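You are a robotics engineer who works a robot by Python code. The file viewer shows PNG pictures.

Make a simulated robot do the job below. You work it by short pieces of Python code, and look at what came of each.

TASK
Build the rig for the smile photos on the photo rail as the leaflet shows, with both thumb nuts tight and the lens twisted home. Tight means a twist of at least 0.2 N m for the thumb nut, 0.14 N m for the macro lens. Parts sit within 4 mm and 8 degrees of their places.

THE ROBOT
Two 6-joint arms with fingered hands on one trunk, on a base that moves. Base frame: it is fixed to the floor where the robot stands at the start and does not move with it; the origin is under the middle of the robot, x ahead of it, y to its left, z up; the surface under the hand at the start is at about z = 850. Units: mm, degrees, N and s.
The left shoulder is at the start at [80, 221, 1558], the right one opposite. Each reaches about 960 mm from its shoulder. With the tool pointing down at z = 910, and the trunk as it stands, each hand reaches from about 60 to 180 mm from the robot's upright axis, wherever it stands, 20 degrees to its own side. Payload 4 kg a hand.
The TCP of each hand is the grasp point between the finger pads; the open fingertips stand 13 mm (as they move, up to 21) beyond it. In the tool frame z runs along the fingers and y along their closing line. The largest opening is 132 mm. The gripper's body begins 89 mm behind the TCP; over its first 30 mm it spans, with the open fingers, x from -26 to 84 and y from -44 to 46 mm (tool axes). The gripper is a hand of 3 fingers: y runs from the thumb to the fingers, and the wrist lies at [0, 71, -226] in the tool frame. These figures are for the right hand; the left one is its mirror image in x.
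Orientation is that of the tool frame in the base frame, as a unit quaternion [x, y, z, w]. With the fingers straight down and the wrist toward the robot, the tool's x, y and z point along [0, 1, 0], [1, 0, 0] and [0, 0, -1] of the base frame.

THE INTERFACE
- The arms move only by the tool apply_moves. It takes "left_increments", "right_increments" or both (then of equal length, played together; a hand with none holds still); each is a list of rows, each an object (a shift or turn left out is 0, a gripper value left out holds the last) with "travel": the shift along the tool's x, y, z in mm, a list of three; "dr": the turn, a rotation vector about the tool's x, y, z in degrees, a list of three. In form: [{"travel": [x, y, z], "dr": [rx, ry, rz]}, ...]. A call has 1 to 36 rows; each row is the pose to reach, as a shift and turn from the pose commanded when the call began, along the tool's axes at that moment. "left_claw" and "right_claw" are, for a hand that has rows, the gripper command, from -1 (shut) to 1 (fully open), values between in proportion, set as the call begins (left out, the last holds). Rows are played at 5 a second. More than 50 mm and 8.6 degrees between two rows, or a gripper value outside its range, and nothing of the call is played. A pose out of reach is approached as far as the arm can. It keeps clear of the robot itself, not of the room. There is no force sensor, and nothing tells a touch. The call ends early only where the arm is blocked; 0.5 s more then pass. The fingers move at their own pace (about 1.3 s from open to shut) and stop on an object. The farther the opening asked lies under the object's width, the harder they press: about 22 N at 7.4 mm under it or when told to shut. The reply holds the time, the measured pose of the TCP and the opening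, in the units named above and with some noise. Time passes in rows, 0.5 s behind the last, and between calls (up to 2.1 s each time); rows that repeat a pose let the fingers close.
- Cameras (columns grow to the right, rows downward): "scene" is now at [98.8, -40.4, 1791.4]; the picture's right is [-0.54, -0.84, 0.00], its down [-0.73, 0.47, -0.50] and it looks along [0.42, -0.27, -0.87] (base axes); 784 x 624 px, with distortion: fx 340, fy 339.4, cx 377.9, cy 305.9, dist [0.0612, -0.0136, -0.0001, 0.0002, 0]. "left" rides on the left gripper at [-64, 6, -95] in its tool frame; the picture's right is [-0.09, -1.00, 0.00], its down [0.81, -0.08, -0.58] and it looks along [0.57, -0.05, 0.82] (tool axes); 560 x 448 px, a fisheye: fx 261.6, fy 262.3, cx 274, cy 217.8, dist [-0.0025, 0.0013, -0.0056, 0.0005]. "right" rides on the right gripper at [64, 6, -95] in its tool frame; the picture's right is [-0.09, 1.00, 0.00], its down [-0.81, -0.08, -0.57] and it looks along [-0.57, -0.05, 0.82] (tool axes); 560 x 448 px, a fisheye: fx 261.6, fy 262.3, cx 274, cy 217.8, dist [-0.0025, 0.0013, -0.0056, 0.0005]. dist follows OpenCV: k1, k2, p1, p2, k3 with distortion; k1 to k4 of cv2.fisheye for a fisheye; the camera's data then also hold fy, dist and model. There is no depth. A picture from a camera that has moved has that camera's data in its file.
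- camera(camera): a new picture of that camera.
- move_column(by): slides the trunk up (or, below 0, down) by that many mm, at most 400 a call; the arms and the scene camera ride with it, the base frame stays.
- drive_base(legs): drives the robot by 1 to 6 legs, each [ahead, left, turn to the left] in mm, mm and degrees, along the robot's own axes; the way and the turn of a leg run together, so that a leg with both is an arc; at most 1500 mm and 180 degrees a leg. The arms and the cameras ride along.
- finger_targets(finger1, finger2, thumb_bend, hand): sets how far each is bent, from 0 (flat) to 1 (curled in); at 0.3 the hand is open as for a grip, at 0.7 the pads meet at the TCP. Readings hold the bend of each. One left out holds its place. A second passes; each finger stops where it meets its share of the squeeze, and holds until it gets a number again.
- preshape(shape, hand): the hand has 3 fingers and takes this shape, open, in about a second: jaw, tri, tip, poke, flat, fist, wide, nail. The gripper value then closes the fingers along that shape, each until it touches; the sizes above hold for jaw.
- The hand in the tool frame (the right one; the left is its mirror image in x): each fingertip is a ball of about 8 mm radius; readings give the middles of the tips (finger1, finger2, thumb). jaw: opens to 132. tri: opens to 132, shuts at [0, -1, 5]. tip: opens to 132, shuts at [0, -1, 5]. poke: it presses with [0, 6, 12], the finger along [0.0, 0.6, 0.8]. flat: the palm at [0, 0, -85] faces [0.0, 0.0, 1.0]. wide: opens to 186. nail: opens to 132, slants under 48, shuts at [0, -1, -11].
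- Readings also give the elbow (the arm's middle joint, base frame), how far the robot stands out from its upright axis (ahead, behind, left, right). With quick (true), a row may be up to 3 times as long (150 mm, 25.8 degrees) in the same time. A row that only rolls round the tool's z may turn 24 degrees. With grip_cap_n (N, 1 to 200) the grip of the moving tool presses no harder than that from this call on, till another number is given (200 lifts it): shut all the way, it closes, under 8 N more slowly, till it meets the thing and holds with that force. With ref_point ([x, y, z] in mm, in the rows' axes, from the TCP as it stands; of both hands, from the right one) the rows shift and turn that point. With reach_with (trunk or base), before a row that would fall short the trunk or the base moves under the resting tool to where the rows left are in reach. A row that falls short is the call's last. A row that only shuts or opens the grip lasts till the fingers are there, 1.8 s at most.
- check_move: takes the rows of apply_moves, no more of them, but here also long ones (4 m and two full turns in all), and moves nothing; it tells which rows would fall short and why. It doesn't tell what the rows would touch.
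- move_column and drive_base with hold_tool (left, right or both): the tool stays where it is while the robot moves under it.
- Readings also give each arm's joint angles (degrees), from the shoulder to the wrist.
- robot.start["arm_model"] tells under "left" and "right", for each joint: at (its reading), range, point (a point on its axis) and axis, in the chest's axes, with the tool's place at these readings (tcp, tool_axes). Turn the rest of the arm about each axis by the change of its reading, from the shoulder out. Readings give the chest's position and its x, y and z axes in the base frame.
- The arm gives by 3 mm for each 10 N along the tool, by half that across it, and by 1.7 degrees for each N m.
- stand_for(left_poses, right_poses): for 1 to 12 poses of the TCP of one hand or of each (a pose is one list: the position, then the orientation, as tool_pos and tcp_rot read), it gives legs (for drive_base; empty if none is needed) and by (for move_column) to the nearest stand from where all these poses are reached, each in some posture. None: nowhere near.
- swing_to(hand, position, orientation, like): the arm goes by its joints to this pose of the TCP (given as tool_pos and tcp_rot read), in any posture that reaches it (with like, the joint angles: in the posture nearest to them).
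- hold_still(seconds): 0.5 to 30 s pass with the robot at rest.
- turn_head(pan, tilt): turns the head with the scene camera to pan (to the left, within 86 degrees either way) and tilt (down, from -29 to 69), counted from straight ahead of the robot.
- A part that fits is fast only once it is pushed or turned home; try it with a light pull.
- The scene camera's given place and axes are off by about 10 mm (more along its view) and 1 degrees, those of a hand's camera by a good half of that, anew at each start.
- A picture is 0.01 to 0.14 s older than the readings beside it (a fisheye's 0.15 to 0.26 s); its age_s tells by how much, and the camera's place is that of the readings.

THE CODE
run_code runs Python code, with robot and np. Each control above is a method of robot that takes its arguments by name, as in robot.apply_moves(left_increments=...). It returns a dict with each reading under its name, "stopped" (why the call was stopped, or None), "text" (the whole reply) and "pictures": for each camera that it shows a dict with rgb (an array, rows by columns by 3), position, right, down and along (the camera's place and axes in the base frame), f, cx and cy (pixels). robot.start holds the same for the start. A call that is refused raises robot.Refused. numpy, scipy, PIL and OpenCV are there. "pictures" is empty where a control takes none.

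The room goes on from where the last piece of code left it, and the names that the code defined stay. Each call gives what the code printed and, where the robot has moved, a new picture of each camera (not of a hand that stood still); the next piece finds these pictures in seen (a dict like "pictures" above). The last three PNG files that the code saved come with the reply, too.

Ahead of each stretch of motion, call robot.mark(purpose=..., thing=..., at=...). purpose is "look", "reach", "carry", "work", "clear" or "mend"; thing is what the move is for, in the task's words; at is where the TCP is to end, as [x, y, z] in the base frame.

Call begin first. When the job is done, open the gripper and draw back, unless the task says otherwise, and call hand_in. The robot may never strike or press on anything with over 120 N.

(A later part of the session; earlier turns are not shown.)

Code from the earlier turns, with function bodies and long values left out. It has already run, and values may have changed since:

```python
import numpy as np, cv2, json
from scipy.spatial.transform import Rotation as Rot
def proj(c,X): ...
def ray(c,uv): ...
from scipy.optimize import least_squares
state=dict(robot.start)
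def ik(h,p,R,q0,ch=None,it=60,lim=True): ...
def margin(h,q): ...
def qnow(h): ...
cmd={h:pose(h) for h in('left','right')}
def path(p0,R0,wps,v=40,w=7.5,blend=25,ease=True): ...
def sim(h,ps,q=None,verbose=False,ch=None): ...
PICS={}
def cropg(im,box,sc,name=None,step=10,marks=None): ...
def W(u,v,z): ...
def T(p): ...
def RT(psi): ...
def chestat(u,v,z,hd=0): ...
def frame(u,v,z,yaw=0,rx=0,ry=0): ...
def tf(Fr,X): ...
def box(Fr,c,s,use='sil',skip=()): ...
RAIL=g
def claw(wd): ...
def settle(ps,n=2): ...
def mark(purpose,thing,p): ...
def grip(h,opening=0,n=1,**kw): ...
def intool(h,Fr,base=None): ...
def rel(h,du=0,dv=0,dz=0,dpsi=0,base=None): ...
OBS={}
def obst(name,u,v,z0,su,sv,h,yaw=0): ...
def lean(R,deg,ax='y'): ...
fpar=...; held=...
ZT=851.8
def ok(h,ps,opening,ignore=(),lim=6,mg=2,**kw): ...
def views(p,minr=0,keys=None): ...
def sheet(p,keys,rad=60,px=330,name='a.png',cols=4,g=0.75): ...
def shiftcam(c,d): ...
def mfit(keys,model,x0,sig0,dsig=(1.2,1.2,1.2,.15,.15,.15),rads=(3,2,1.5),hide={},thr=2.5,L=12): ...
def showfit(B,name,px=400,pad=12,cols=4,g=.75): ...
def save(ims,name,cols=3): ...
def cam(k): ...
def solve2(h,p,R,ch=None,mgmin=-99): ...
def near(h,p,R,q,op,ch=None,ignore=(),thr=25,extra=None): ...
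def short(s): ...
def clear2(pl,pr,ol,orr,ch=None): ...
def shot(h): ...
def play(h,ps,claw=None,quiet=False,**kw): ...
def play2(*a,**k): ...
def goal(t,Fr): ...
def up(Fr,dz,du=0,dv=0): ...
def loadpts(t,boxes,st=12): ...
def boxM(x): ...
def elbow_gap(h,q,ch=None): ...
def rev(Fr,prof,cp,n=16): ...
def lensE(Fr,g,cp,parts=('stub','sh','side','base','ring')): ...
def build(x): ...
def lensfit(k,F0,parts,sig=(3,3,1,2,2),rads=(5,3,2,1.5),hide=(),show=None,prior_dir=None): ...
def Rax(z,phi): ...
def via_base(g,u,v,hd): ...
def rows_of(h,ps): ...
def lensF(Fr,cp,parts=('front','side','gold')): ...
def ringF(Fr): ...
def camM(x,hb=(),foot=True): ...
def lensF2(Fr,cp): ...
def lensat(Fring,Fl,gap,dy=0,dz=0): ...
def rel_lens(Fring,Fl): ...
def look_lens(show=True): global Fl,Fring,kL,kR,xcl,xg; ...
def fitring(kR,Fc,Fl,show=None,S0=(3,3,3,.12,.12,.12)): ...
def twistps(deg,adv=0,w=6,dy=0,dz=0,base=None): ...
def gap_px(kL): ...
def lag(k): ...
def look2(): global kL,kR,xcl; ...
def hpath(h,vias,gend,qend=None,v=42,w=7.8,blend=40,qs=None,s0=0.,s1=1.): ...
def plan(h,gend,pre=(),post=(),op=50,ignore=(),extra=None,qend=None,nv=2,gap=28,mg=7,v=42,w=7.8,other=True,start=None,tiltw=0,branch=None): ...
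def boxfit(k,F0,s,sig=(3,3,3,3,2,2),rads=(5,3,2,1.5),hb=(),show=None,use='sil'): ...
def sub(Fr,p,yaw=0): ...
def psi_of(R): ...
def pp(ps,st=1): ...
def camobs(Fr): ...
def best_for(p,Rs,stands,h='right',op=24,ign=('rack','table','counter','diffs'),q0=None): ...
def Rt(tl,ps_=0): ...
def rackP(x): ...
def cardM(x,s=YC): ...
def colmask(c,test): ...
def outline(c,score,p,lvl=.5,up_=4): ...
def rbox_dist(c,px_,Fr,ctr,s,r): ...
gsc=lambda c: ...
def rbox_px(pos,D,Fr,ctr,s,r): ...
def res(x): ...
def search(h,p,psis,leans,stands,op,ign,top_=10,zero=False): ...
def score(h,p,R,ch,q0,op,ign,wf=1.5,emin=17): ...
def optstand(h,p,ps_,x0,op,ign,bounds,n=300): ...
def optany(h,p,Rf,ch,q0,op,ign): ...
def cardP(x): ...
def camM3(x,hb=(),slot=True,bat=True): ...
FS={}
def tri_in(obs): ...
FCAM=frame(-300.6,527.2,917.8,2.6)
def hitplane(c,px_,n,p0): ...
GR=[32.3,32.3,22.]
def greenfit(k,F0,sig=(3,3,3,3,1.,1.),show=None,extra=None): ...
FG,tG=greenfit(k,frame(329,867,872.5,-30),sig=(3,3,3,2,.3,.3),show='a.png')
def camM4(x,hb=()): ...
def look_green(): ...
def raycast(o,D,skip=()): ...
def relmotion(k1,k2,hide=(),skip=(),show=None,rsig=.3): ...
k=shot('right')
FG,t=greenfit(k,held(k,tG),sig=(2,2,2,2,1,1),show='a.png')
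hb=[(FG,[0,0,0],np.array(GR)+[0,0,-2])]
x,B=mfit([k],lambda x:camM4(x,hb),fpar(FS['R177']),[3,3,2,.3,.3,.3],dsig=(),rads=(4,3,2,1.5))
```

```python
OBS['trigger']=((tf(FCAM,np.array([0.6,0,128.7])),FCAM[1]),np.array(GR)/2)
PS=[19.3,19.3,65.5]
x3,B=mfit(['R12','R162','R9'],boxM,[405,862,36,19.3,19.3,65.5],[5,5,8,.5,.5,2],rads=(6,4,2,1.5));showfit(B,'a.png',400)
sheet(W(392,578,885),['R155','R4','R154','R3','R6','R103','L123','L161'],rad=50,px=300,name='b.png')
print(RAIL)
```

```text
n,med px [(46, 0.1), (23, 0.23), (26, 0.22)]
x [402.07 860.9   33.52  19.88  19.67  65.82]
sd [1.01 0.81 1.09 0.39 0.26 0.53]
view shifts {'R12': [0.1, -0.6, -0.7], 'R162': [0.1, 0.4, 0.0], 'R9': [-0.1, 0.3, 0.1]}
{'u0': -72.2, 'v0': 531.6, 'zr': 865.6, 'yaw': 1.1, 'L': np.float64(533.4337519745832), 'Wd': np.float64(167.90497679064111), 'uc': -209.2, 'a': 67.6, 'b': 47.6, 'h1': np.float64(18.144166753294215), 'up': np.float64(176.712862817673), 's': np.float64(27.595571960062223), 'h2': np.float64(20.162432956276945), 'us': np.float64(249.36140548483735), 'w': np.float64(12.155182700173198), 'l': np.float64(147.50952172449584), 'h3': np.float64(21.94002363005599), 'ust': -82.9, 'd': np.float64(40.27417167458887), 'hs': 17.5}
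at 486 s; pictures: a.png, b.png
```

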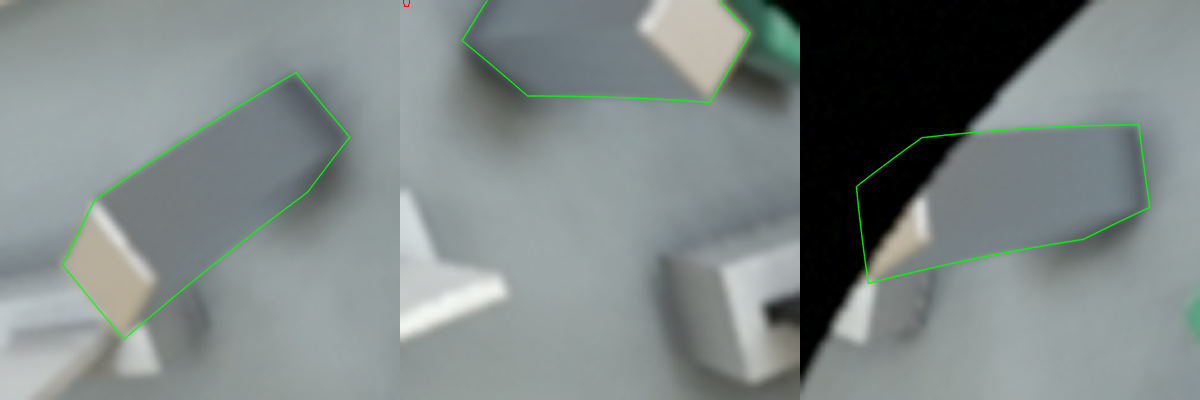

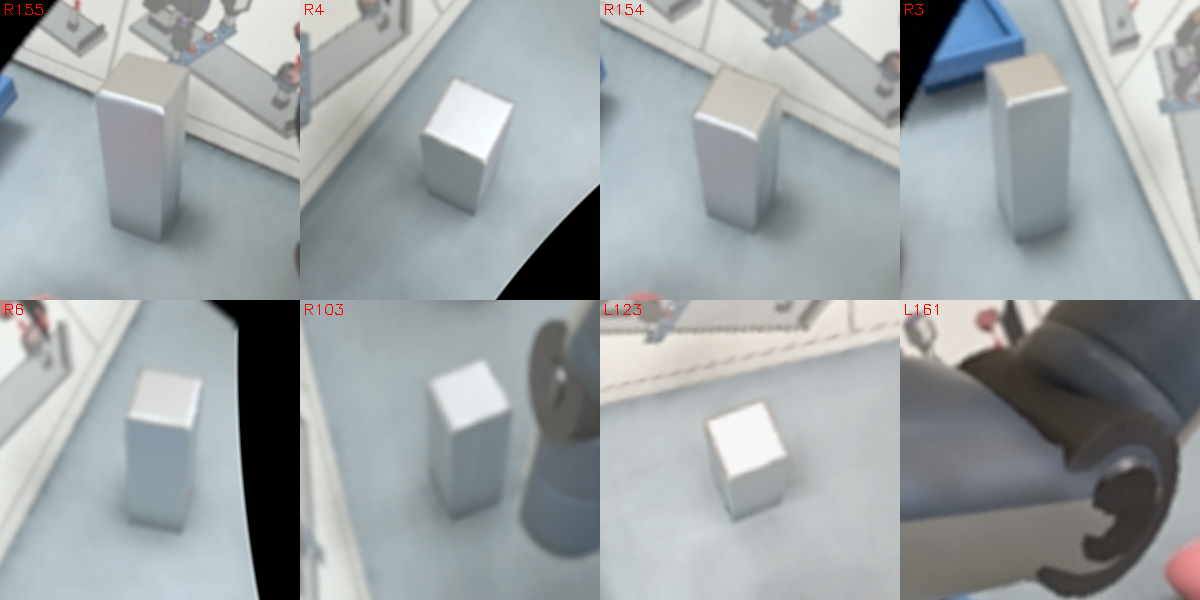

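```python
x2,B=mfit(['R155','R4','R154','R3','R103'],boxM,[391,577,9,19.5,19.5,65.5],[5,5,8,.5,.5,2],rads=(6,4,2,1.5));showfit(B,'a.png',300)
PS=[19.5,19.5,65.6]
obst('post3',x3[0],x3[1],ZT,*PS,x3[2]);obst('post2',x2[0],x2[1],ZT,*PS,x2[2])
for ps_ in(33.5,123.5,-56.5):
  for z in(905,912,960):
    for lx,ly in((0,0),(-3,0),(0,-8),(0,8)):
        R=lean(lean(RT(ps_),lx,'x'),ly,'y');p=W(x3[0],x3[1],z);s=[q for q in solve2('right',p,R) if q[5]<0]
        if s:print(ps_,z,lx,ly,short(s),round(margin('right',s[0])),near('right',p,R,s[0],34,thr=35,ignore=('post3','table')))
```

```text
n,med px [(85, 0.07), (38, 0.19), (61, 0.14), (34, 0.13), (42, 0.12)]
x [391.95 574.73   8.37  19.73  20.32  66.24]
sd [0.62 0.6  0.41 0.11 0.15 0.26]
view shifts {'R155': [-0.2, 0.6, 0.1], 'R4': [-0.1, -1.7, 1.6], 'R154': [0.8, 1.6, -0.3], 'R3': [-1.1, -1.8, -1.3], 'R103': [0.6, 1.4, 0.1]}
33.5 905 -3 0 [[18, 37, 28, -23, -95, -37]] 20 {'leaflet/arm': 32, 'backdrop/fin': 14, 'bdholder/fin': 34}
33.5 905 0 -8 [[15, 34, 33, -29, -96, -31]] 19 {'leaflet/arm': 20, 'backdrop/fin': 13, 'bdholder/fin': 34}
33.5 912 0 0 [[17, 41, 21, -25, -95, -35]] 19 {'backdrop/hand': 33, 'backdrop/fin': 12}
33.5 912 -3 0 [[18, 36, 33, -24, -97, -38]] 18 {'leaflet/arm': 33, 'backdrop/fin': 14}
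33.5 912 0 -8 [[15, 33, 37, -29, -99, -32]] 16 {'leaflet/arm': 22, 'backdrop/fin': 13}
33.5 960 0 0 [[17, 33, 46, -26, -109, -43]] 6 {'backdrop/fin': 12}
33.5 960 -3 0 [[18, 30, 51, -25, -109, -44]] 6 {'backdrop/fin': 14}
33.5 960 0 -8 [[15, 28, 53, -30, -109, -38]] 6 {'leaflet/arm': 35, 'backdrop/fin': 13}
33.5 960 0 8 [[20, 39, 34, -22, -107, -46]] 8 {'wallB/arm': 28, 'backdrop/fin': 12}
123.5 905 0 0 [[16, 15, 64, -36, -57, -115]] 57 {'leaflet/arm': -16, 'rack/fin': 32, 'diff1/fin': 18}
123.5 905 -3 0 [[17, 16, 63, -33, -58, -118]] 54 {'leaflet/arm': -10, 'rack/fin': 31, 'diff1/fin': 15}
123.5 905 0 -8 [[19, 11, 69, -31, -51, -116]] 56 {'leaflet/arm': -28, 'rack/fin': 32, 'diff1/fin': 17}
123.5 905 0 8 [[14, 20, 56, -41, -62, -115]] 53 {'leaflet/arm': -13, 'backdrop/arm': 26, 'backdrop/hand': 33, 'rack/fin': 31, 'diff1/fin': 19}
123.5 912 0 0 [[16, 15, 66, -36, -58, -116]] 56 {'leaflet/arm': -11, 'diff1/fin': 20}
123.5 912 -3 0 [[17, 16, 65, -32, -59, -119]] 53 {'leaflet/arm': -5, 'diff1/fin': 18}
123.5 912 0 -8 [[19, 11, 71, -31, -52, -117]] 55 {'leaflet/arm': -26, 'diff1/fin': 19}
123.5 912 0 8 [[14, 19, 58, -40, -63, -116]] 52 {'leaflet/arm': -8, 'backdrop/arm': 30, 'backdrop/hand': 34, 'diff1/fin': 21}
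123.5 960 0 0 [[16, 13, 76, -33, -65, -122]] 50 {'leaflet/arm': 26, 'leaflet/hand': 30}
123.5 960 -3 0 [[17, 14, 75, -30, -66, -124]] 48 {'leaflet/arm': 31, 'leaflet/hand': 33}
123.5 960 0 -8 [[19, 9, 81, -28, -59, -122]] 50 {'leaflet/arm': 6, 'leaflet/hand': 25}
123.5 960 0 8 [[14, 17, 70, -38, -70, -122]] 45 {'leaflet/arm': 28}
-56.5 905 -3 0 [[27, 38, 27, 23, -95, 36]] 20 {'leaflet/arm': 26, 'backdrop/hand': -3, 'rack/fin': 31, 'diff1/fin': 18}
-56.5 905 0 8 [[30, 35, 32, 28, -97, 29]] 18 {'leaflet/arm': 12, 'backdrop/hand': 8, 'rack/fin': 29, 'diff1/fin': 16}
-56.5 912 0 0 [[27, 42, 19, 24, -94, 34]] 17 {'backdrop/hand': -4, 'diff1/fin': 18}
-56.5 912 -3 0 [[27, 36, 32, 23, -97, 37]] 18 {'leaflet/arm': 27, 'backdrop/hand': -1, 'diff1/fin': 20}
-56.5 912 0 8 [[30, 33, 35, 28, -99, 31]] 16 {'leaflet/arm': 15, 'backdrop/hand': 12, 'rack/fin': 34, 'diff1/fin': 18}
-56.5 960 0 0 [[27, 33, 45, 26, -110, 41]] 5 {}
-56.5 960 -3 0 [[27, 30, 50, 24, -109, 42]] 6 {}
-56.5 960 0 -8 [[25, 40, 33, 21, -108, 45]] 7 {'wallB/arm': 32, 'backdrop/hand': 27}
-56.5 960 0 8 [[30, 28, 53, 30, -109, 37]] 6 {'leaflet/arm': 29}
at 486 s; pictures: a.png
```

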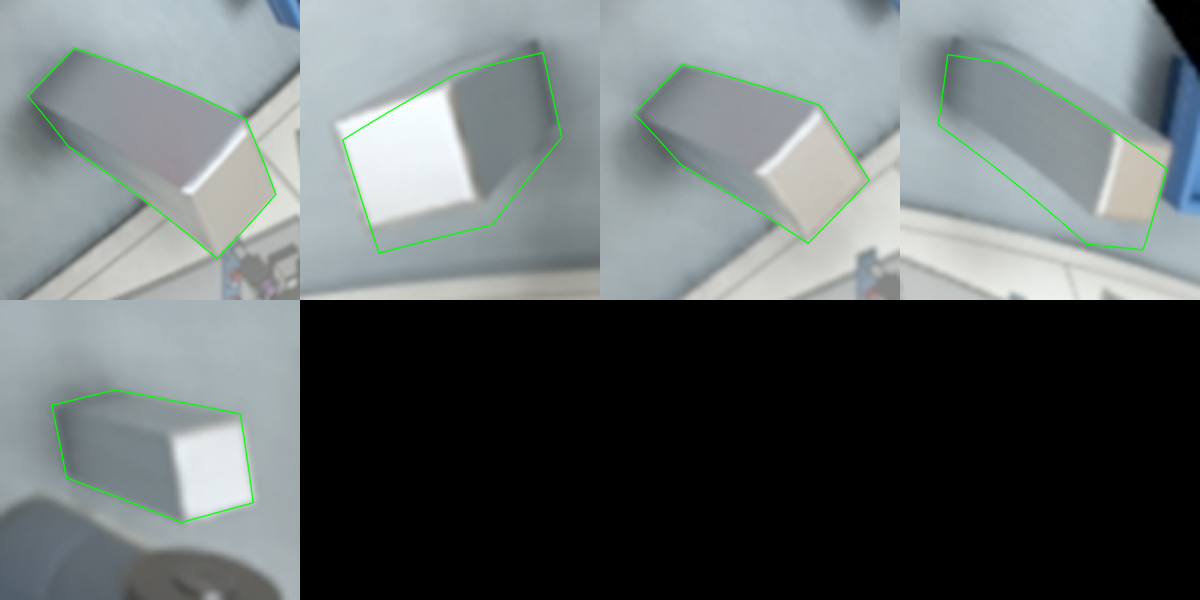

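```python
p0,R0=cmd['right']
wps=[(p0+W(0,0,42),R0),(W(-150,690,1100),Rt(0,150)),(W(80,835,1020),Rt(7,94)),(W(205,862,965),Rt(3,63)),(W(320,857,957),Rt(2,48)),(W(400,859,955),lean(RT(33.5),-1.5,'x'))]
prr=[(p0+W(0,0,7),R0)]+path(p0+W(0,0,7),R0,wps,v=42,w=7.8,blend=35)
print(ok('right',prr,44,thr=30,other=False))
for ps_ in(-11.5,78.5,-101.5):
  for z in(910,955):
    p=W(-310.1,765.2,z);R=RT(ps_);s=[q for q in solve2('left',p,R) if q[5]<0];print(ps_,z,short(s),s and near('left',p,R,s[0],36,thr=40,ignore=('post1','table')))
for ps_ in(-23.2,66.8,-113.2):
  for z in(932,965):
    p=W(-157.6,655.6,z);R=RT(ps_);s=[q for q in solve2('left',p,R) if q[5]<0];print(ps_,z,short(s),s and near('left',p,R,s[0],36,thr=40,ignore=('post1','table')))
print(qnow('left'))
```

```text
right rows 25 margin 6.0 err 0.0 near {('shoe', 'fin'): (22, 0), ('camtop', 'fin'): (25, 0), ('card', 'fin'): (25, 0), ('trigger', 'fin'): (4, 0), ('backdrop', 'fin'): (13, 23), ('post3', 'fin'): (27, 23)} qend [  17.   31.    0.   48.  -25. -108.  -43.]
False
-11.5 910 [] []
-11.5 955 [[6, 36, 40, -19, -111, -28]] {'wallL/arm': 13, 'wallL/hand': 36}
78.5 910 [[16, 35, 33, 31, -94, 48]] {'wallL/arm': -65, 'wallL/hand': 22, 'wallL/fin': 3, 'purple1/fin': 23}
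78.5 955 [[16, 30, 50, 32, -104, 54]] {'wallL/arm': -65, 'wallL/hand': 22, 'wallL/fin': 3}
-101.5 910 [[2, 17, 62, -40, -67, -101]] {'wallL/arm': 26, 'wallL/hand': 22, 'wallL/fin': 5, 'purple1/fin': 20}
-101.5 955 [[2, 16, 72, -38, -73, -107]] {'wallL/arm': 26, 'wallL/hand': 22, 'wallL/fin': 5}
-23.2 932 [] []
-23.2 965 [] []
66.8 932 [[1, 5, 82, 34, -109, 60]] {'bsockF/fin': 27}
66.8 965 [[1, 4, 89, 35, -114, 64]] {}
-113.2 932 [[-18, -5, 93, -39, -79, -101]] {'lens/hand': 23, 'bsockF/fin': 27}
-113.2 965 [[-18, -5, 99, -39, -83, -104]] {}
[  -0.3  -39.3    0.   113.4   65.7  -83.9 -104.7]
at 486 s; pictures: none, as the robot has not moved
```

```python
def opts(h,u,v,zs,psis,ch=None,ign=(),op=40,leans=((0,0),)):
    o=[]
    for ps_ in psis:
      for lx,ly in leans:
        R=lean(lean(RT(ps_),lx,'x'),ly,'y');s=[q for q in solve2(h,W(u,v,zs[0]),R,ch) if q[5]<0]
        if not s:continue
        q=s[0];m=margin(h,q);n=near(h,W(u,v,zs[0]),R,q,op,ch,ignore=ign+('table',),thr=15);eg=elbow_gap(h,q)
        q2,e=ik(h,W(u,v,zs[1]),R,q,ch,it=40);m=min(m,margin(h,q2) if e<.5 else -1);eg=min(eg,elbow_gap(h,q2))
        o.append('%d%s:m%d e%d q%s %s'%(ps_,'' if (lx,ly)==(0,0) else str((lx,ly)),m,eg,q[[0,1,3,6]].round().astype(int).tolist(),n or ''))
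    return o
print(opts('left',-310.1,765.2,(910,955),[-11.5],ign=('post1',),op=36,leans=[(-3,0),(-5,0),(-3,5),(-3,-5),(-6,5),(-6,-5)]))
for st in[None,(180,255,1520,0),(150,170,1520,0),(60,170,1520,0)]:
    ch=chestat(*st) if st else None;print('== stand',st)
    print('railsock',opts('right',104.4,536.9,(930,965),[1.4,91.4,181.4,-88.6],ch,('psock',)))
    print('post2',opts('right',391.5,574.7,(910,955),[8.4,98.4,188.4,-81.6],ch,('post2',)))
    print('near',opts('right',-151.6,406.4,(938,1030),[26,116,206,-64],ch,('bsockN',)))
    print('far R',opts('right',-157.6,655.6,(938,1030),[-23.2,66.8,156.8,246.8],ch,('bsockF',)))
    print('far L',opts('left',-157.6,655.6,(938,1030),[-23.2,66.8,156.8,246.8],ch,('bsockF',)))
```

```text
["-11(-3, 0):m3 e99 q[6, 40, 25, -25] {'wallL/arm': 11}", "-11(-5, 0):m3 e99 q[7, 36, 32, -26] {'wallL/arm': 9}", '-11(-3, 5):m3 e99 q[4, 36, 32, -22] ', '-11(-6, 5):m4 e99 q[5, 32, 40, -23] ', "-11(-6, -5):m4 e99 q[9, 38, 28, -30] {'wallL/arm': -11}"]
== stand None
railsock ['181:m31 e99 q[-51, -25, 109, -111] ', '-88:m31 e72 q[-24, -25, 109, 112] ']
post2 ['98:m32 e0 q[18, -25, 106, -96] ', "188:m30 e-60 q[47, -29, 108, 120] {'ujaw/fin': 13}", '-81:m-1 e-4 q[47, -14, 98, 49] ']
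near ['26:m-1 e-15 q[-67, 18, 66, 55] ', '206:m24 e-27 q[-83, 6, 82, -107] ', '-64:m30 e1 q[-69, 2, 87, 135] ']
far R ['-23:m11 e45 q[-40, 33, 42, 67] ', '156:m21 e11 q[-54, 27, 52, -85] ', '246:m4 e15 q[-45, 15, 70, 164] ']
far L ['66:m-1 e53 q[1, 4, 84, 61] ', '156:m24 e43 q[-2, -11, 99, 141] ', '246:m23 e41 q[-18, -5, 94, -101] ']
== stand (180, 255, 1520, 0)
railsock ['181:m29 e52 q[-66, -9, 107, -115] ', '-88:m31 e59 q[-48, -12, 110, 134] ']
post2 ['98:m10 e62 q[-19, -21, 114, -83] ', "188:m2 e42 q[0, -33, 121, 169] {'ujaw/fin': 13}", '-81:m2 e21 q[13, -19, 112, 75] ']
near ['26:m-1 e-20 q[-77, 39, 41, 53] ', '116:m-1 e-45 q[-86, 46, 28, -31] ', '206:m17 e-53 q[-89, 23, 70, -112] ', '-64:m28 e-34 q[-78, 19, 75, 137] ']
far R ['246:m0 e15 q[-60, 33, 53, 170] ']
far L ['156:m21 e17 q[30, -14, 113, 125] ', '246:m21 e34 q[10, -13, 112, -122] ']
== stand (150, 170, 1520, 0)
railsock ['181:m37 e42 q[-51, -6, 104, -128] ', '-88:m33 e39 q[-34, -5, 103, 121] ']
post2 ['98:m15 e44 q[-9, -10, 105, -93] ', "188:m8 e31 q[7, -19, 112, 161] {'ujaw/fin': 13}", '-81:m0 e42 q[15, -6, 100, 75] ']
near ['26:m-1 e1 q[-69, 38, 43, 46] ', '116:m-1 e-23 q[-78, 40, 41, -41] ', '206:m27 e-36 q[-80, 19, 75, -122] ', '-64:m33 e-16 q[-68, 18, 76, 127] ']
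far R ['246:m10 e40 q[-51, 39, 42, 157] ']
far L ['156:m29 e47 q[19, -4, 103, 135] ', '246:m21 e47 q[3, -1, 100, -117] ']
== stand (60, 170, 1520, 0)
railsock ['181:m28 e66 q[-39, -16, 113, -138] ', '-88:m26 e49 q[-20, -12, 109, 110] ']
post2 ['98:m25 e38 q[7, -10, 105, -105] ', "188:m27 e14 q[25, -16, 109, 141] {'ujaw/fin': 13}"]
near ['206:m28 e-28 q[-77, 5, 94, -126] ', '-64:m27 e-8 q[-63, 5, 94, 125] ']
far R ['-23:m5 e71 q[-41, 51, 20, 58] ', '156:m24 e27 q[-54, 34, 51, -97] ', '246:m14 e28 q[-45, 24, 67, 153] ']
far L ['156:m17 e43 q[4, -6, 106, 150] ', '246:m14 e43 q[-10, 0, 99, -106] ']
at 486 s; pictures: none, as the robot has not moved
```

```python
RL1=lean(lean(RT(-11.5),-4.5,'x'),5,'y');gL=(W(-309,764,952),RL1)
qe=[q for q in solve2('left',*gL) if q[5]<0][0]
pll=plan('left',gL,post=[(W(-296,757,990),lean(lean(RT(-45),-4,'x'),5,'y'),25)],op=40,qend=qe,other=False,hint=[W(-50,600,1100)],gap=35)
pp(pll,2);print(ok('left',pll,(66,36),thr=40,other=False));(m,e),qs=sim('left',pll);print([round(margin('left',q)) for q in qs])
for dl in(6,9,12):clear2([cmd['left']]*dl+pll,prr,50,44)
```

```text
plan 3s 20 [(66, 446, 1128), (-9, 533, 1105), (-91, 603, 1068), (-175, 663, 1035), (-253, 722, 1001), (-299, 759, 981), (-308, 763, 955)]
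0 [  66.  446. 1128.] [0.96 0.15 0.22] 95.2
2 [  19.  507. 1114.] [ 0.99  0.15 -0.01] 1.0
4 [ -37.  557. 1094.] [ 0.94  0.2  -0.26] -46.0
6 [ -91.  603. 1068.] [ 0.83  0.25 -0.5 ] -56.8
8 [-146.  643. 1045.] [ 0.65  0.27 -0.71] -59.1
10 [-202.  683. 1024.] [ 0.44  0.25 -0.86] -55.6
12 [-253.  722. 1001.] [ 0.22  0.2  -0.96] -49.8
14 [-294.  756.  989.] [-0.01  0.11 -0.99] -44.4
16 [-302.  760.  972.] [-0.04  0.11 -0.99] -28.9
18 [-308.  763.  955.] [-0.07  0.1  -0.99] -14.1
left rows 20 margin 4.0 err 0.0 near {('lens', 'fin'): (39, 7), ('wallL', 'fin'): (36, 14), ('wallL', 'arm'): (30, 19), ('post1', 'fin'): (24, 19)} qend [   5.   29.    0.   52.  -20. -111.  -26.]
True
[28, 21, 15, 11, 8, 7, 7, 7, 7, 7, 7, 7, 7, 7, 7, 6, 5, 4, 4, 4]
arm gap 29 at 7
arm gap 35 at 0
arm gap 35 at 0
at 486 s; pictures: none, as the robot has not moved
```

```python
PL=[cmd['left']]*7+pll;PR=list(prr);n=max(len(PL),len(PR))+2
PL+= [PL[-1]]*(n-len(PL));PR+=[PR[-1]]*(n-len(PR));print(n,clear2(PL,PR,50,44))
t=play2(PL,PR,check=True,pad=True)
if t.startswith('every row'):
    mark('reach','two grey posts',W(402,861,910))
    play2(PL,PR,cl=claw(36),pad=True)
    kr=shot('right');kl=shot('left')
```

```text
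arm gap 31 at 8
29 31.628993323717594
L [4. 0.] R [6. 0.] 29
every row is in reach
left fingertips at the last pose, as now bent (base frame): [[853.0, 16.0, 949.0], [864.0, 37.0, 951.0], [787.0, 68.0, 944.0]]
right fingertips at the last pose, as now bent (base frame): [[709.0, -634.0, 948.0], [716.0, -657.0, 948.0], [654.0, -661.0, 948.0]]
left t 492.8 pos [823.4  46.  950.8] d_cmd [ 0.66 -1.74 -1.2 ] rot_err [ 0.12  0.11 -0.19] w 36.5 stopped None q [   4.5   27.7    0.    53.9  -20.  -111.5  -26.7]
right t 492.8 pos [ 685.  -653.9  950.3] d_cmd [-0.41  0.39 -4.7 ] rot_err [ 0.2   0.14 -0.  ] w 44.1 stopped None q [  17.4   29.8    0.    50.1  -25.4 -109.1  -42.9]
R181
L182
at 493 s; pictures: scene, right, left
```

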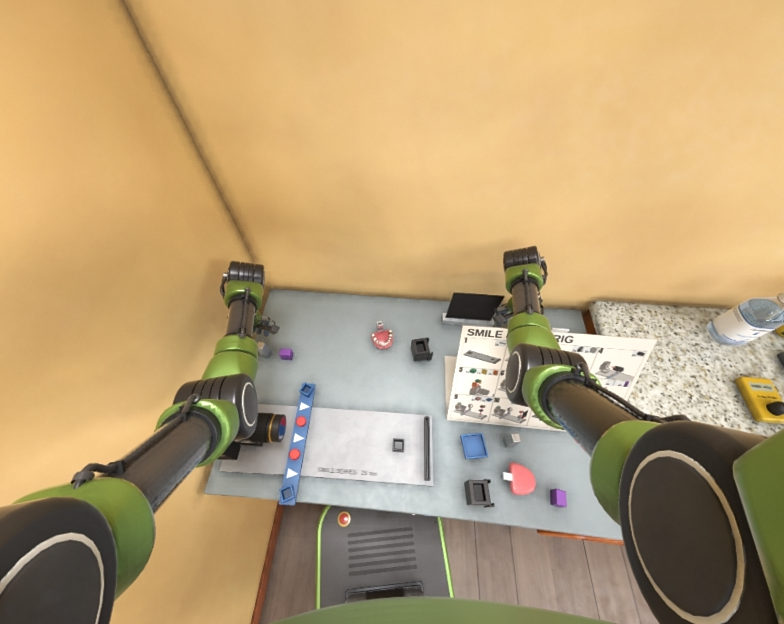

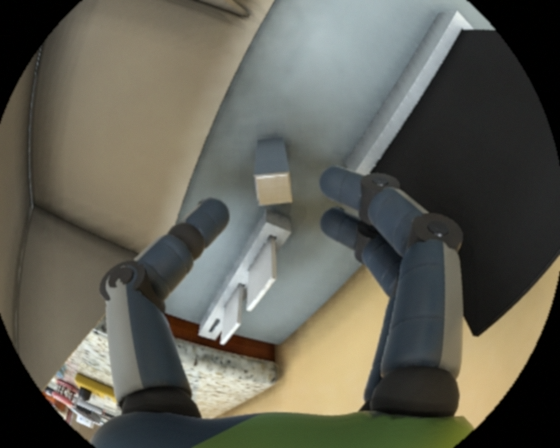

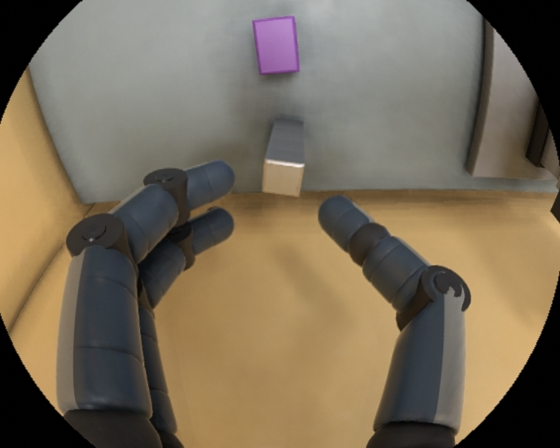

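```python
def postM(x):
    Fr=frame(x[0],x[1],x[2],x[3]);return box(Fr,[0,0,PS[2]/2],PS,'sil'),[]
def postfit(k,x0,sig=(4,4,1.2,4),show=None):
    x,B=mfit([k],postM,x0,sig,dsig=(),rads=(7,5,3,2,1.5),L=8)
    if show:showfit(B,show,500)
    return frame(*x)
F3=postfit(kr,[402,860.9,ZT,33.5],show='a.png');F1=postfit(kl,[-310.1,765.2,ZT,-11.5],show='b.png')
print(T(PICS[kr]['base'][0]),T(cmd['right'][0]),T(PICS[kl]['base'][0]),T(cmd['left'][0]))
```

```text
n,med px [(56, 0.18)]
x [402.19 859.46 854.53  33.53]
sd [0.27 0.17 0.53 0.55]
n,med px [(65, 0.08)]
x [-308.99  765.03  854.85  -10.74]
sd [0.25 0.07 0.39 0.44]
[399.97 857.98 949.73] [400. 859. 955.] [-308.1   765.16  951.05] [-309.  764.  952.]
at 493 s; pictures: a.png, b.png
```

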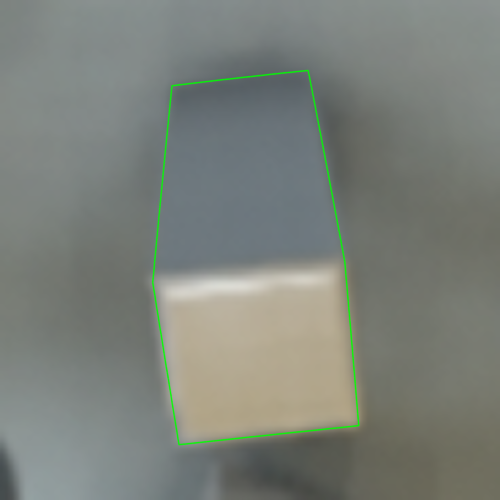

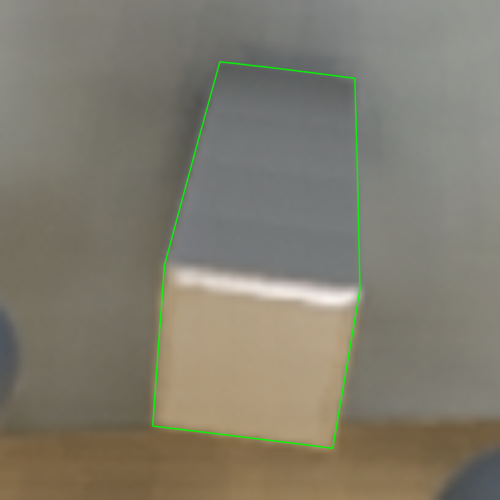

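```python
PS=[19.9,19.9,66.2]
F3=postfit(kr,[402,860.9,ZT,33.5]);F1=postfit(kl,[-310.1,765.2,ZT,-11.5])
def gripgoal(h,k,pt,R,ztip=4.5):
    """commanded pose that puts the middle between the tips at pt (as seen in picture k)"""
    return (pt-R@np.array([0,0,ztip])+(PICS[k]['cmd'][0]-PICS[k]['base'][0]),R)
a3=T(F3[0]);a1=T(F1[0])
gR=gripgoal('right',kr,W(a3[0],a3[1],ZT+54),lean(RT(33.5),-1.5,'x'));gR=(gR[0]+W(0,0,-1),gR[1])
gL=gripgoal('left',kl,W(a1[0],a1[1],ZT+54),lean(lean(RT(fpar(F1)[3]),-4.5,'x'),5,'y'))
print(T(gR[0]),T(gL[0]))
PR=path(*cmd['right'],[(gR[0]+W(0,0,18),gR[1]),gR],v=12,blend=5);PL=path(*cmd['left'],[(gL[0]+W(0,0,18),gL[1]),gL],v=12,blend=5)
print(ok('right',PR,(44,34),thr=25),ok('left',PL,34,thr=25))
t=play2(PL,PR,check=True,pad=True)
```

```text
n,med px [(55, 0.12)]
x [402.89 859.84 852.36  33.58]
sd [0.27 0.17 0.53 0.53]
n,med px [(64, 0.08)]
x [-310.    765.21  852.51  -10.88]
sd [0.25 0.07 0.39 0.43]
[402.99 860.76 914.57] [-310.58  763.64  911.22]
right rows 5 margin 7.0 err 0.0 near {('backdrop', 'fin'): (14, 4), ('post3', 'fin'): (7, 4)} qend [ 18.  36.   0.  32. -24. -98. -38.]
left rows 5 margin 4.8 err 0.0 near {('post1', 'fin'): (6, 3)} qend [   5.   33.    0.   38.  -19. -102.  -23.]
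True True
L [4.8 0. ] R [7. 0.] 5
every row is in reach
left fingertips at the last pose, as now bent (base frame): [[840.0, 26.0, 907.0], [852.0, 47.0, 909.0], [800.0, 62.0, 904.0]]
right fingertips at the last pose, as now bent (base frame): [[710.0, -637.0, 908.0], [717.0, -660.0, 908.0], [655.0, -664.0, 907.0]]
at 493 s; pictures: scene
```

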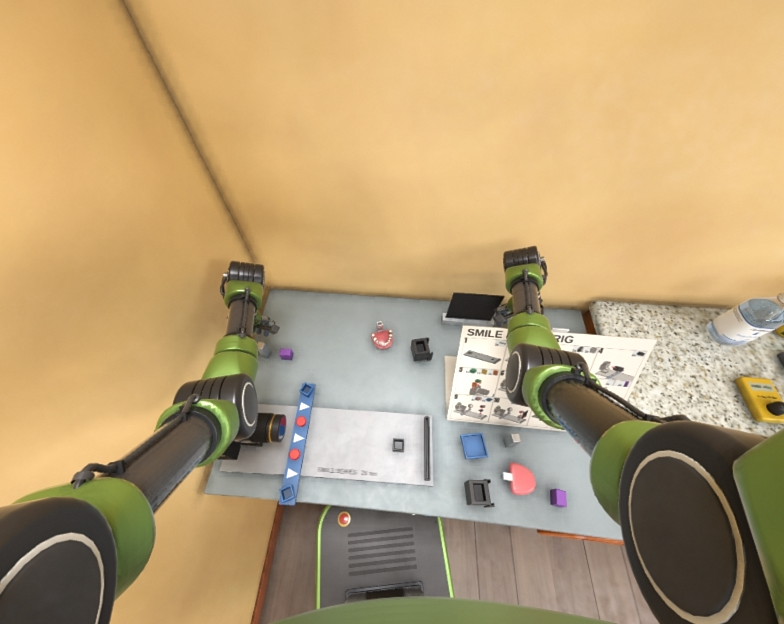

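```python
play2(settle(PL,2),settle(PR,2),cl=claw(32),cr=claw(32),pad=True)
kr=shot('right');kl=shot('left')
F3=postfit(kr,fpar(F3)[:4],show='a.png');F1=postfit(kl,fpar(F1)[:4],show='b.png')
for h,k_,Fr in(('right',kr,F3),('left',kl,F1)):print(h,intool(h,sub(Fr,[0,0,54]),PICS[k_]['base'])[0],T(PICS[k_]['base'][0]))
```

```text
left t 495.1 pos [822.1  48.9 912.3] d_cmd [-0.8  -0.45  1.08] rot_err [ 0.02 -0.06  0.17] w 31.3 stopped None q [   4.9   30.6    0.    42.3  -18.8 -103.2  -23.1]
right t 495.1 pos [ 685.9 -657.4  912.2] d_cmd [-0.22  0.28 -2.37] rot_err [ 0.27  0.23 -0.  ] w 31.6 stopped None q [ 17.8  34.8   0.   34.5 -24.4 -99.5 -38.7]
R183
L184
n,med px [(67, 0.13)]
x [402.25 860.15 852.05  34.83]
sd [0.24 0.13 0.35 0.53]
n,med px [(81, 0.11)]
x [-310.89  764.11  852.95  -11.07]
sd [0.2  0.06 0.21 0.41]
right [0.52 0.03 5.81] [402.8  860.3  911.86]
left [0.34 0.86 5.16] [-310.35  762.73  911.97]
at 495 s; pictures: scene, right, left, a.png, b.png
```

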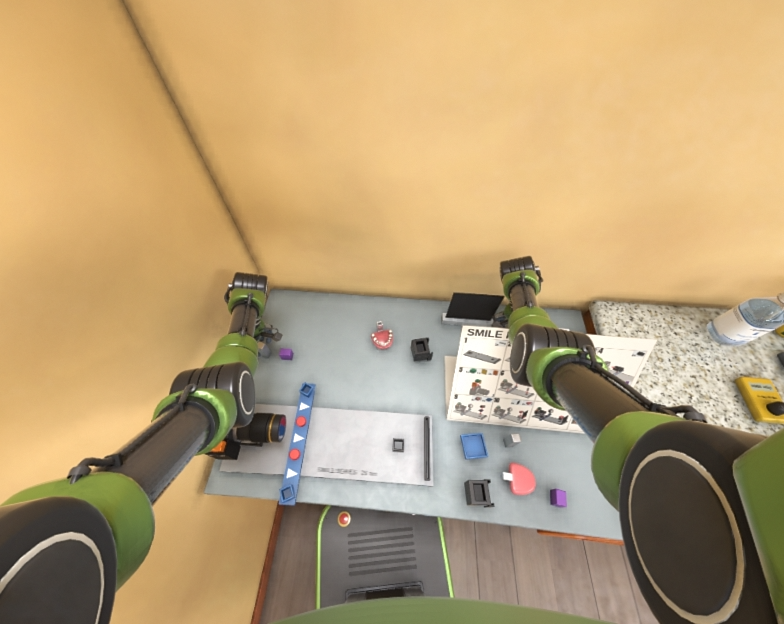

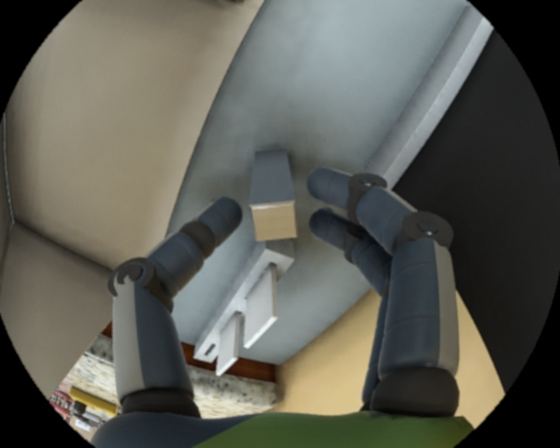

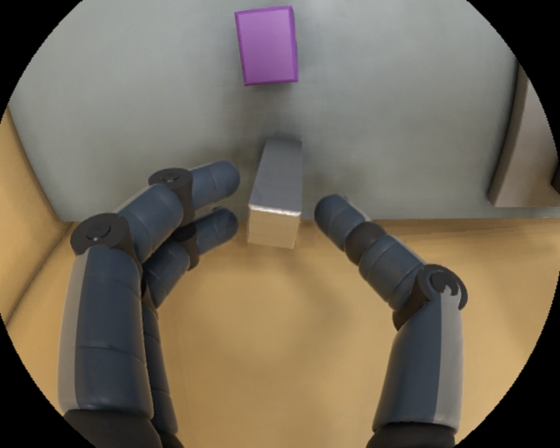

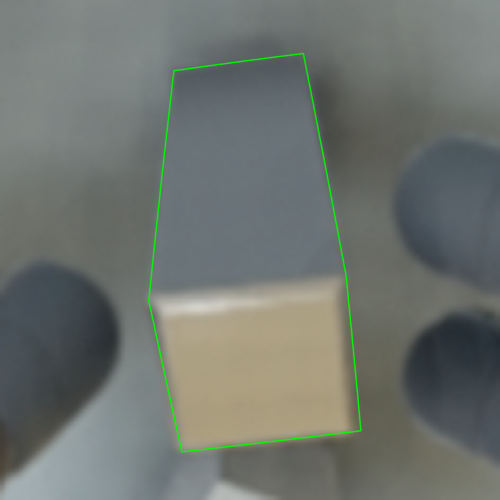

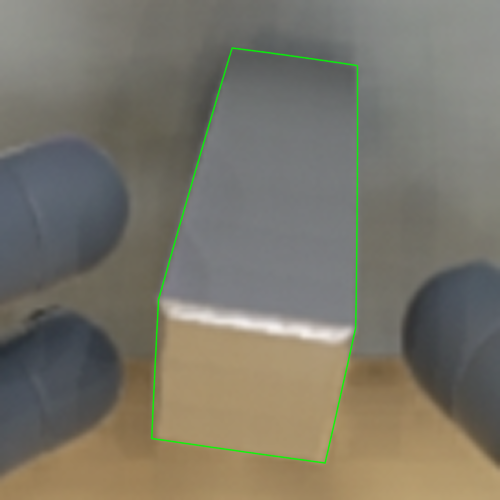

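```python
play2([cmd['left']]*3,[cmd['right']]*3,cl=-1,cr=-1,pad=True,grip_cap_n=10)
print(state['left_fingertips'],state['right_fingertips'])
kr=shot('right');kl=shot('left')
F3,t3=boxfit(kr,F3,PS,sig=(1.5,1.5,1,3,2,2),show='a.png');F1,t1=boxfit(kl,F1,PS,sig=(1.5,1.5,1,3,2,2),show='b.png')
```

```text
left t 496.7 pos [822.2  48.7 911.8] d_cmd [-0.7  -0.65  0.58] rot_err [ 0.02 -0.06  0.17] w 16.1 stopped None q [   4.8   30.7    0.    42.   -18.8 -103.1  -23. ]
right t 496.7 pos [ 685.9 -657.4  912.1] d_cmd [-0.22  0.28 -2.47] rot_err [ 0.27  0.23 -0.  ] w 16.6 stopped None q [ 17.8  34.8   0.   34.5 -24.4 -99.4 -38.7]
[[-11.9, 16.2, 5.4], [11.4, 15.8, 5.5], [-0.5, -16.3, 3.8]] [[12.2, 17.2, 4.8], [-12.0, 16.2, 5.4], [-0.7, -14.5, 2.9]]
R185
L186
n,med px [(44, 0.13)]
x [ 0.71 -0.65  0.18 -0.91 -1.75 -0.36]
sd [0.29 0.26 0.69 0.81 0.32 0.42]
pose [403.21 860.02 852.22  33.92  -1.75  -0.38] in hand [-0.37 -1.91 59.46]
n,med px [(42, 0.08)]
x [ 0.87  0.14  0.01 -0.96  0.43  0.4 ]
sd [0.27 0.24 0.5  1.08 0.25 0.48]
pose [-310.02  764.08  852.96  -12.03    0.42    0.4 ] in hand [-5.1  -3.36 58.25]
at 497 s; pictures: scene, right, left, a.png, b.png
```

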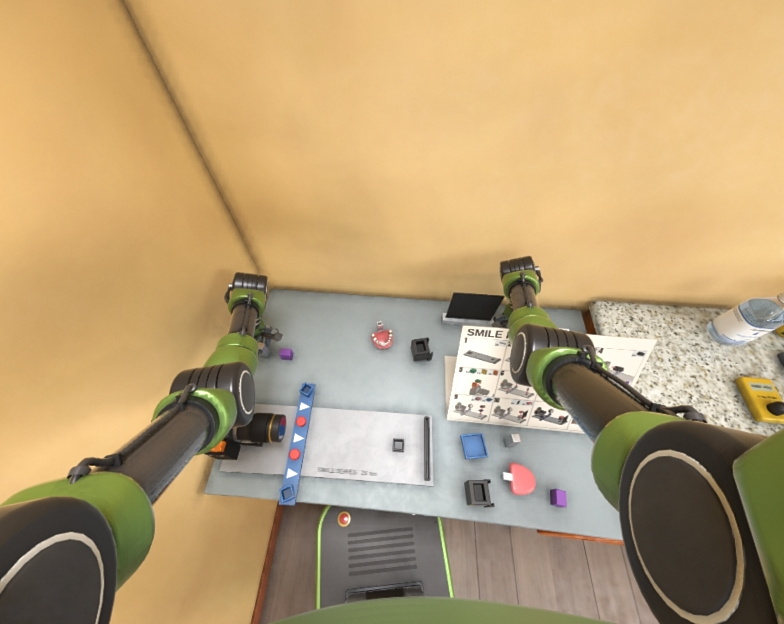

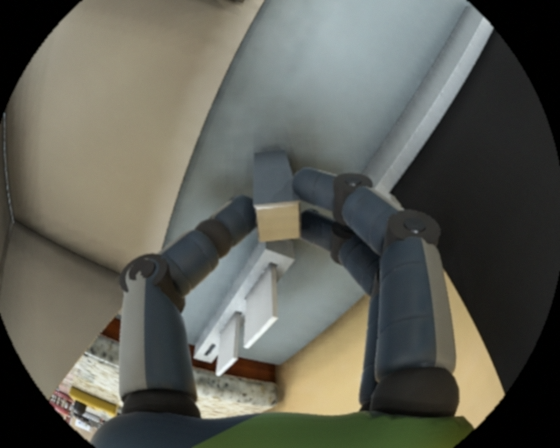

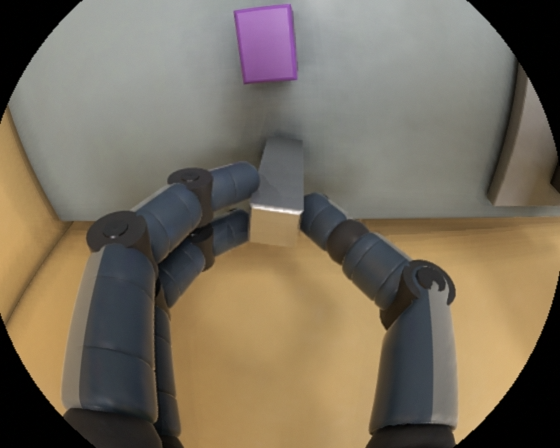

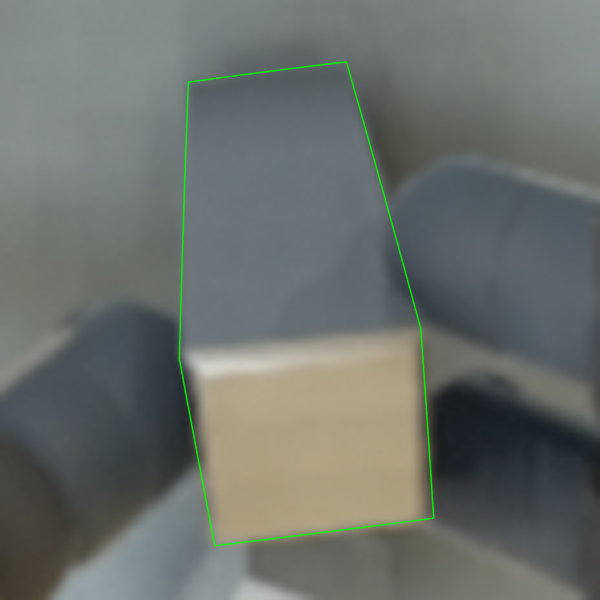

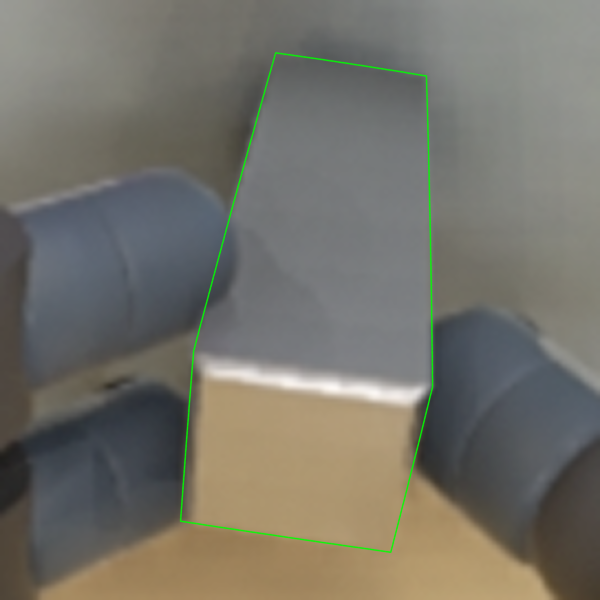

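```python
OBS.pop('post3');OBS.pop('post1')
FRL=frame(-72.3,532.4,865.6,1.4)
SR=sub(FRL,[176.7,0,20.2]);SF=sub(FRL,[-82.9,124.6,28.4],-24.6);SN=sub(FRL,[-82.9,-124.6,28.4],24.6)
print(fpar(SR),fpar(SF),fpar(SN))
def goal_sym(t,Fr,ps_,step=90):
    gs=[(abs((psi_of(goal(t,sub(Fr,[0,0,0],a))[1])-ps_+180)%360-180),a) for a in range(0,360,step)];a=min(gs)[1];return goal(t,sub(Fr,[0,0,0],a)),a
ex3=loadpts(t3,[([0,0,33],PS)]);ex1=loadpts(t1,[([0,0,33],PS)])
gR,aR=goal_sym(t3,up(SR,16),181);gL,aL=goal_sym(t1,up(SF,14),-113);print(T(gR[0]),psi_of(gR[1]),T(gL[0]),psi_of(gL[1]))
p0,R0=cmd['right']
wps=[(p0+W(-3,-1,38),R0),(W(320,858,972),Rt(4,50)),(W(200,860,990),Rt(6,66)),(W(120,790,1025),Rt(8,100)),(W(104,620,1010),Rt(2,160)),(gR[0]+W(0,6,20),RT(178)),gR]
PR=[(p0+W(0,0,7),R0)]+path(p0+W(0,0,7),R0,wps,v=42,w=7.8,blend=35)
print(ok('right',PR,17,thr=30,extra=ex3,ignore=('table',),other=False));(m,e),qs=sim('right',PR);print([round(margin('right',q)) for q in qs],min(elbow_gap('right',q) for q in qs))
p0,R0=cmd['left']
wps=[(p0+W(4,0,32),R0),(W(-270,745,975),lean(lean(RT(-55),-4,'x'),5,'y')),(gL[0]+W(-14,10,18),Rot.from_euler('z',10,degrees=True).as_matrix()@gL[1]),gL]
PL=[(p0+W(0,0,7),R0)]+path(p0+W(0,0,7),R0,wps,v=30,w=7.8,blend=25)
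print(ok('left',PL,17,thr=30,extra=ex1,ignore=('table',),other=False));(m,e),qs=sim('left',PL);print([round(margin('left',q)) for q in qs],min(elbow_gap('left',q) for q in qs))
clear2(PL,PR,17,17)
```

```text
[104.35 536.72 885.8    1.4    0.     0.  ] [-158.22  654.94  894.    -23.2     0.      0.  ] [-152.13  405.81  894.     26.      0.      0.  ]
[104.1  538.07 961.27] -179.0 [-158.84  655.56  966.56] -111.9
right rows 24 margin 4.3 err 0.0 near {('backdrop', 'fin'): (13, 1), ('leaflet', 'hand'): (24, 5), ('flash1', 'load'): (19, 8), ('psock', 'load'): (16, 23)} qend [ -49.  -24.    0.  114.  -33.  -72. -117.]
True
[14, 11, 6, 5, 5, 4, 4, 4, 5, 6, 7, 8, 10, 13, 16, 19, 22, 25, 28, 31, 31, 30, 31, 33] 33.57230985982527
left rows 17 margin 5.3 err 0.0 near {('wallL', 'arm'): (28, 0), ('purple1', 'load'): (21, 5), ('bsockF', 'load'): (14, 16)} qend [ -14.   -7.    0.  102.  -33.  -80. -104.]
True
[11, 9, 5, 5, 6, 7, 9, 11, 13, 15, 17, 20, 23, 25, 29, 33, 35] 42.42106005880893
arm gap 53 at 15
at 497 s; pictures: none, as the robot has not moved
```

```python
n=max(len(PL),len(PR))+2;PL+=[PL[-1]]*(n-len(PL));PR+=[PR[-1]]*(n-len(PR))
t=play2(PL,PR,check=True,pad=True)
if t.startswith('every row'):
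    mark('carry','two grey posts',gR[0]+W(0,0,-34))
    play2(PL,PR,pad=True)
    kr=shot('right');kl=shot('left')
    F3,t3b=boxfit(kr,held(kr,t3),PS,sig=(1.5,1.5,.7,3,3,3),show='a.png');F1,t1b=boxfit(kl,held(kl,t1),PS,sig=(1.5,1.5,.7,3,3,3),show='b.png')
```

```text
L [5.3 0. ] R [4.3 0. ] 26
every row is in reach
left fingertips at the last pose, as now bent (base frame): [[652.0, -65.0, 961.0], [671.0, -81.0, 963.0], [682.0, -49.0, 961.0]]
right fingertips at the last pose, as now bent (base frame): [[455.0, -275.0, 955.0], [464.0, -253.0, 955.0], [489.0, -274.0, 955.0]]
left t 502.1 pos [672.4 -59.4 965.6] d_cmd [ 0.52  0.32 -0.96] rot_err [ 0.09  0.07 -0.09] w 15.2 stopped None q [ -14.6   -7.7    0.   102.1  -33.4  -80.  -104. ]
right t 502.1 pos [ 474.9 -268.4  959.9] d_cmd [-1.39  2.72 -1.37] rot_err [ 0.07 -0.13  0.05] w 14.6 stopped None q [ -49.8  -24.2    0.   114.3  -32.9  -72.4 -116. ]
R187
L188
n,med px [(44, 0.09)]
x [-0.21  0.6   0.08 -2.59  0.99 -0.05]
sd [0.21 0.19 0.54 0.52 0.2  0.3 ]
pose [102.1  533.89 900.38 178.83   0.95  -0.08] in hand [-0.16 -1.31 59.41]
n,med px [(58, 0.11)]
x [ 0.56  0.79 -0.04  1.24  1.13 -0.35]
sd [0.19 0.17 0.49 0.5  0.21 0.37]
pose [-157.98  654.02  907.37 -111.98    1.1    -0.4 ] in hand [-5.68 -2.59 58.3 ]
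at 502 s; pictures: scene, right, left, a.png, b.png
```

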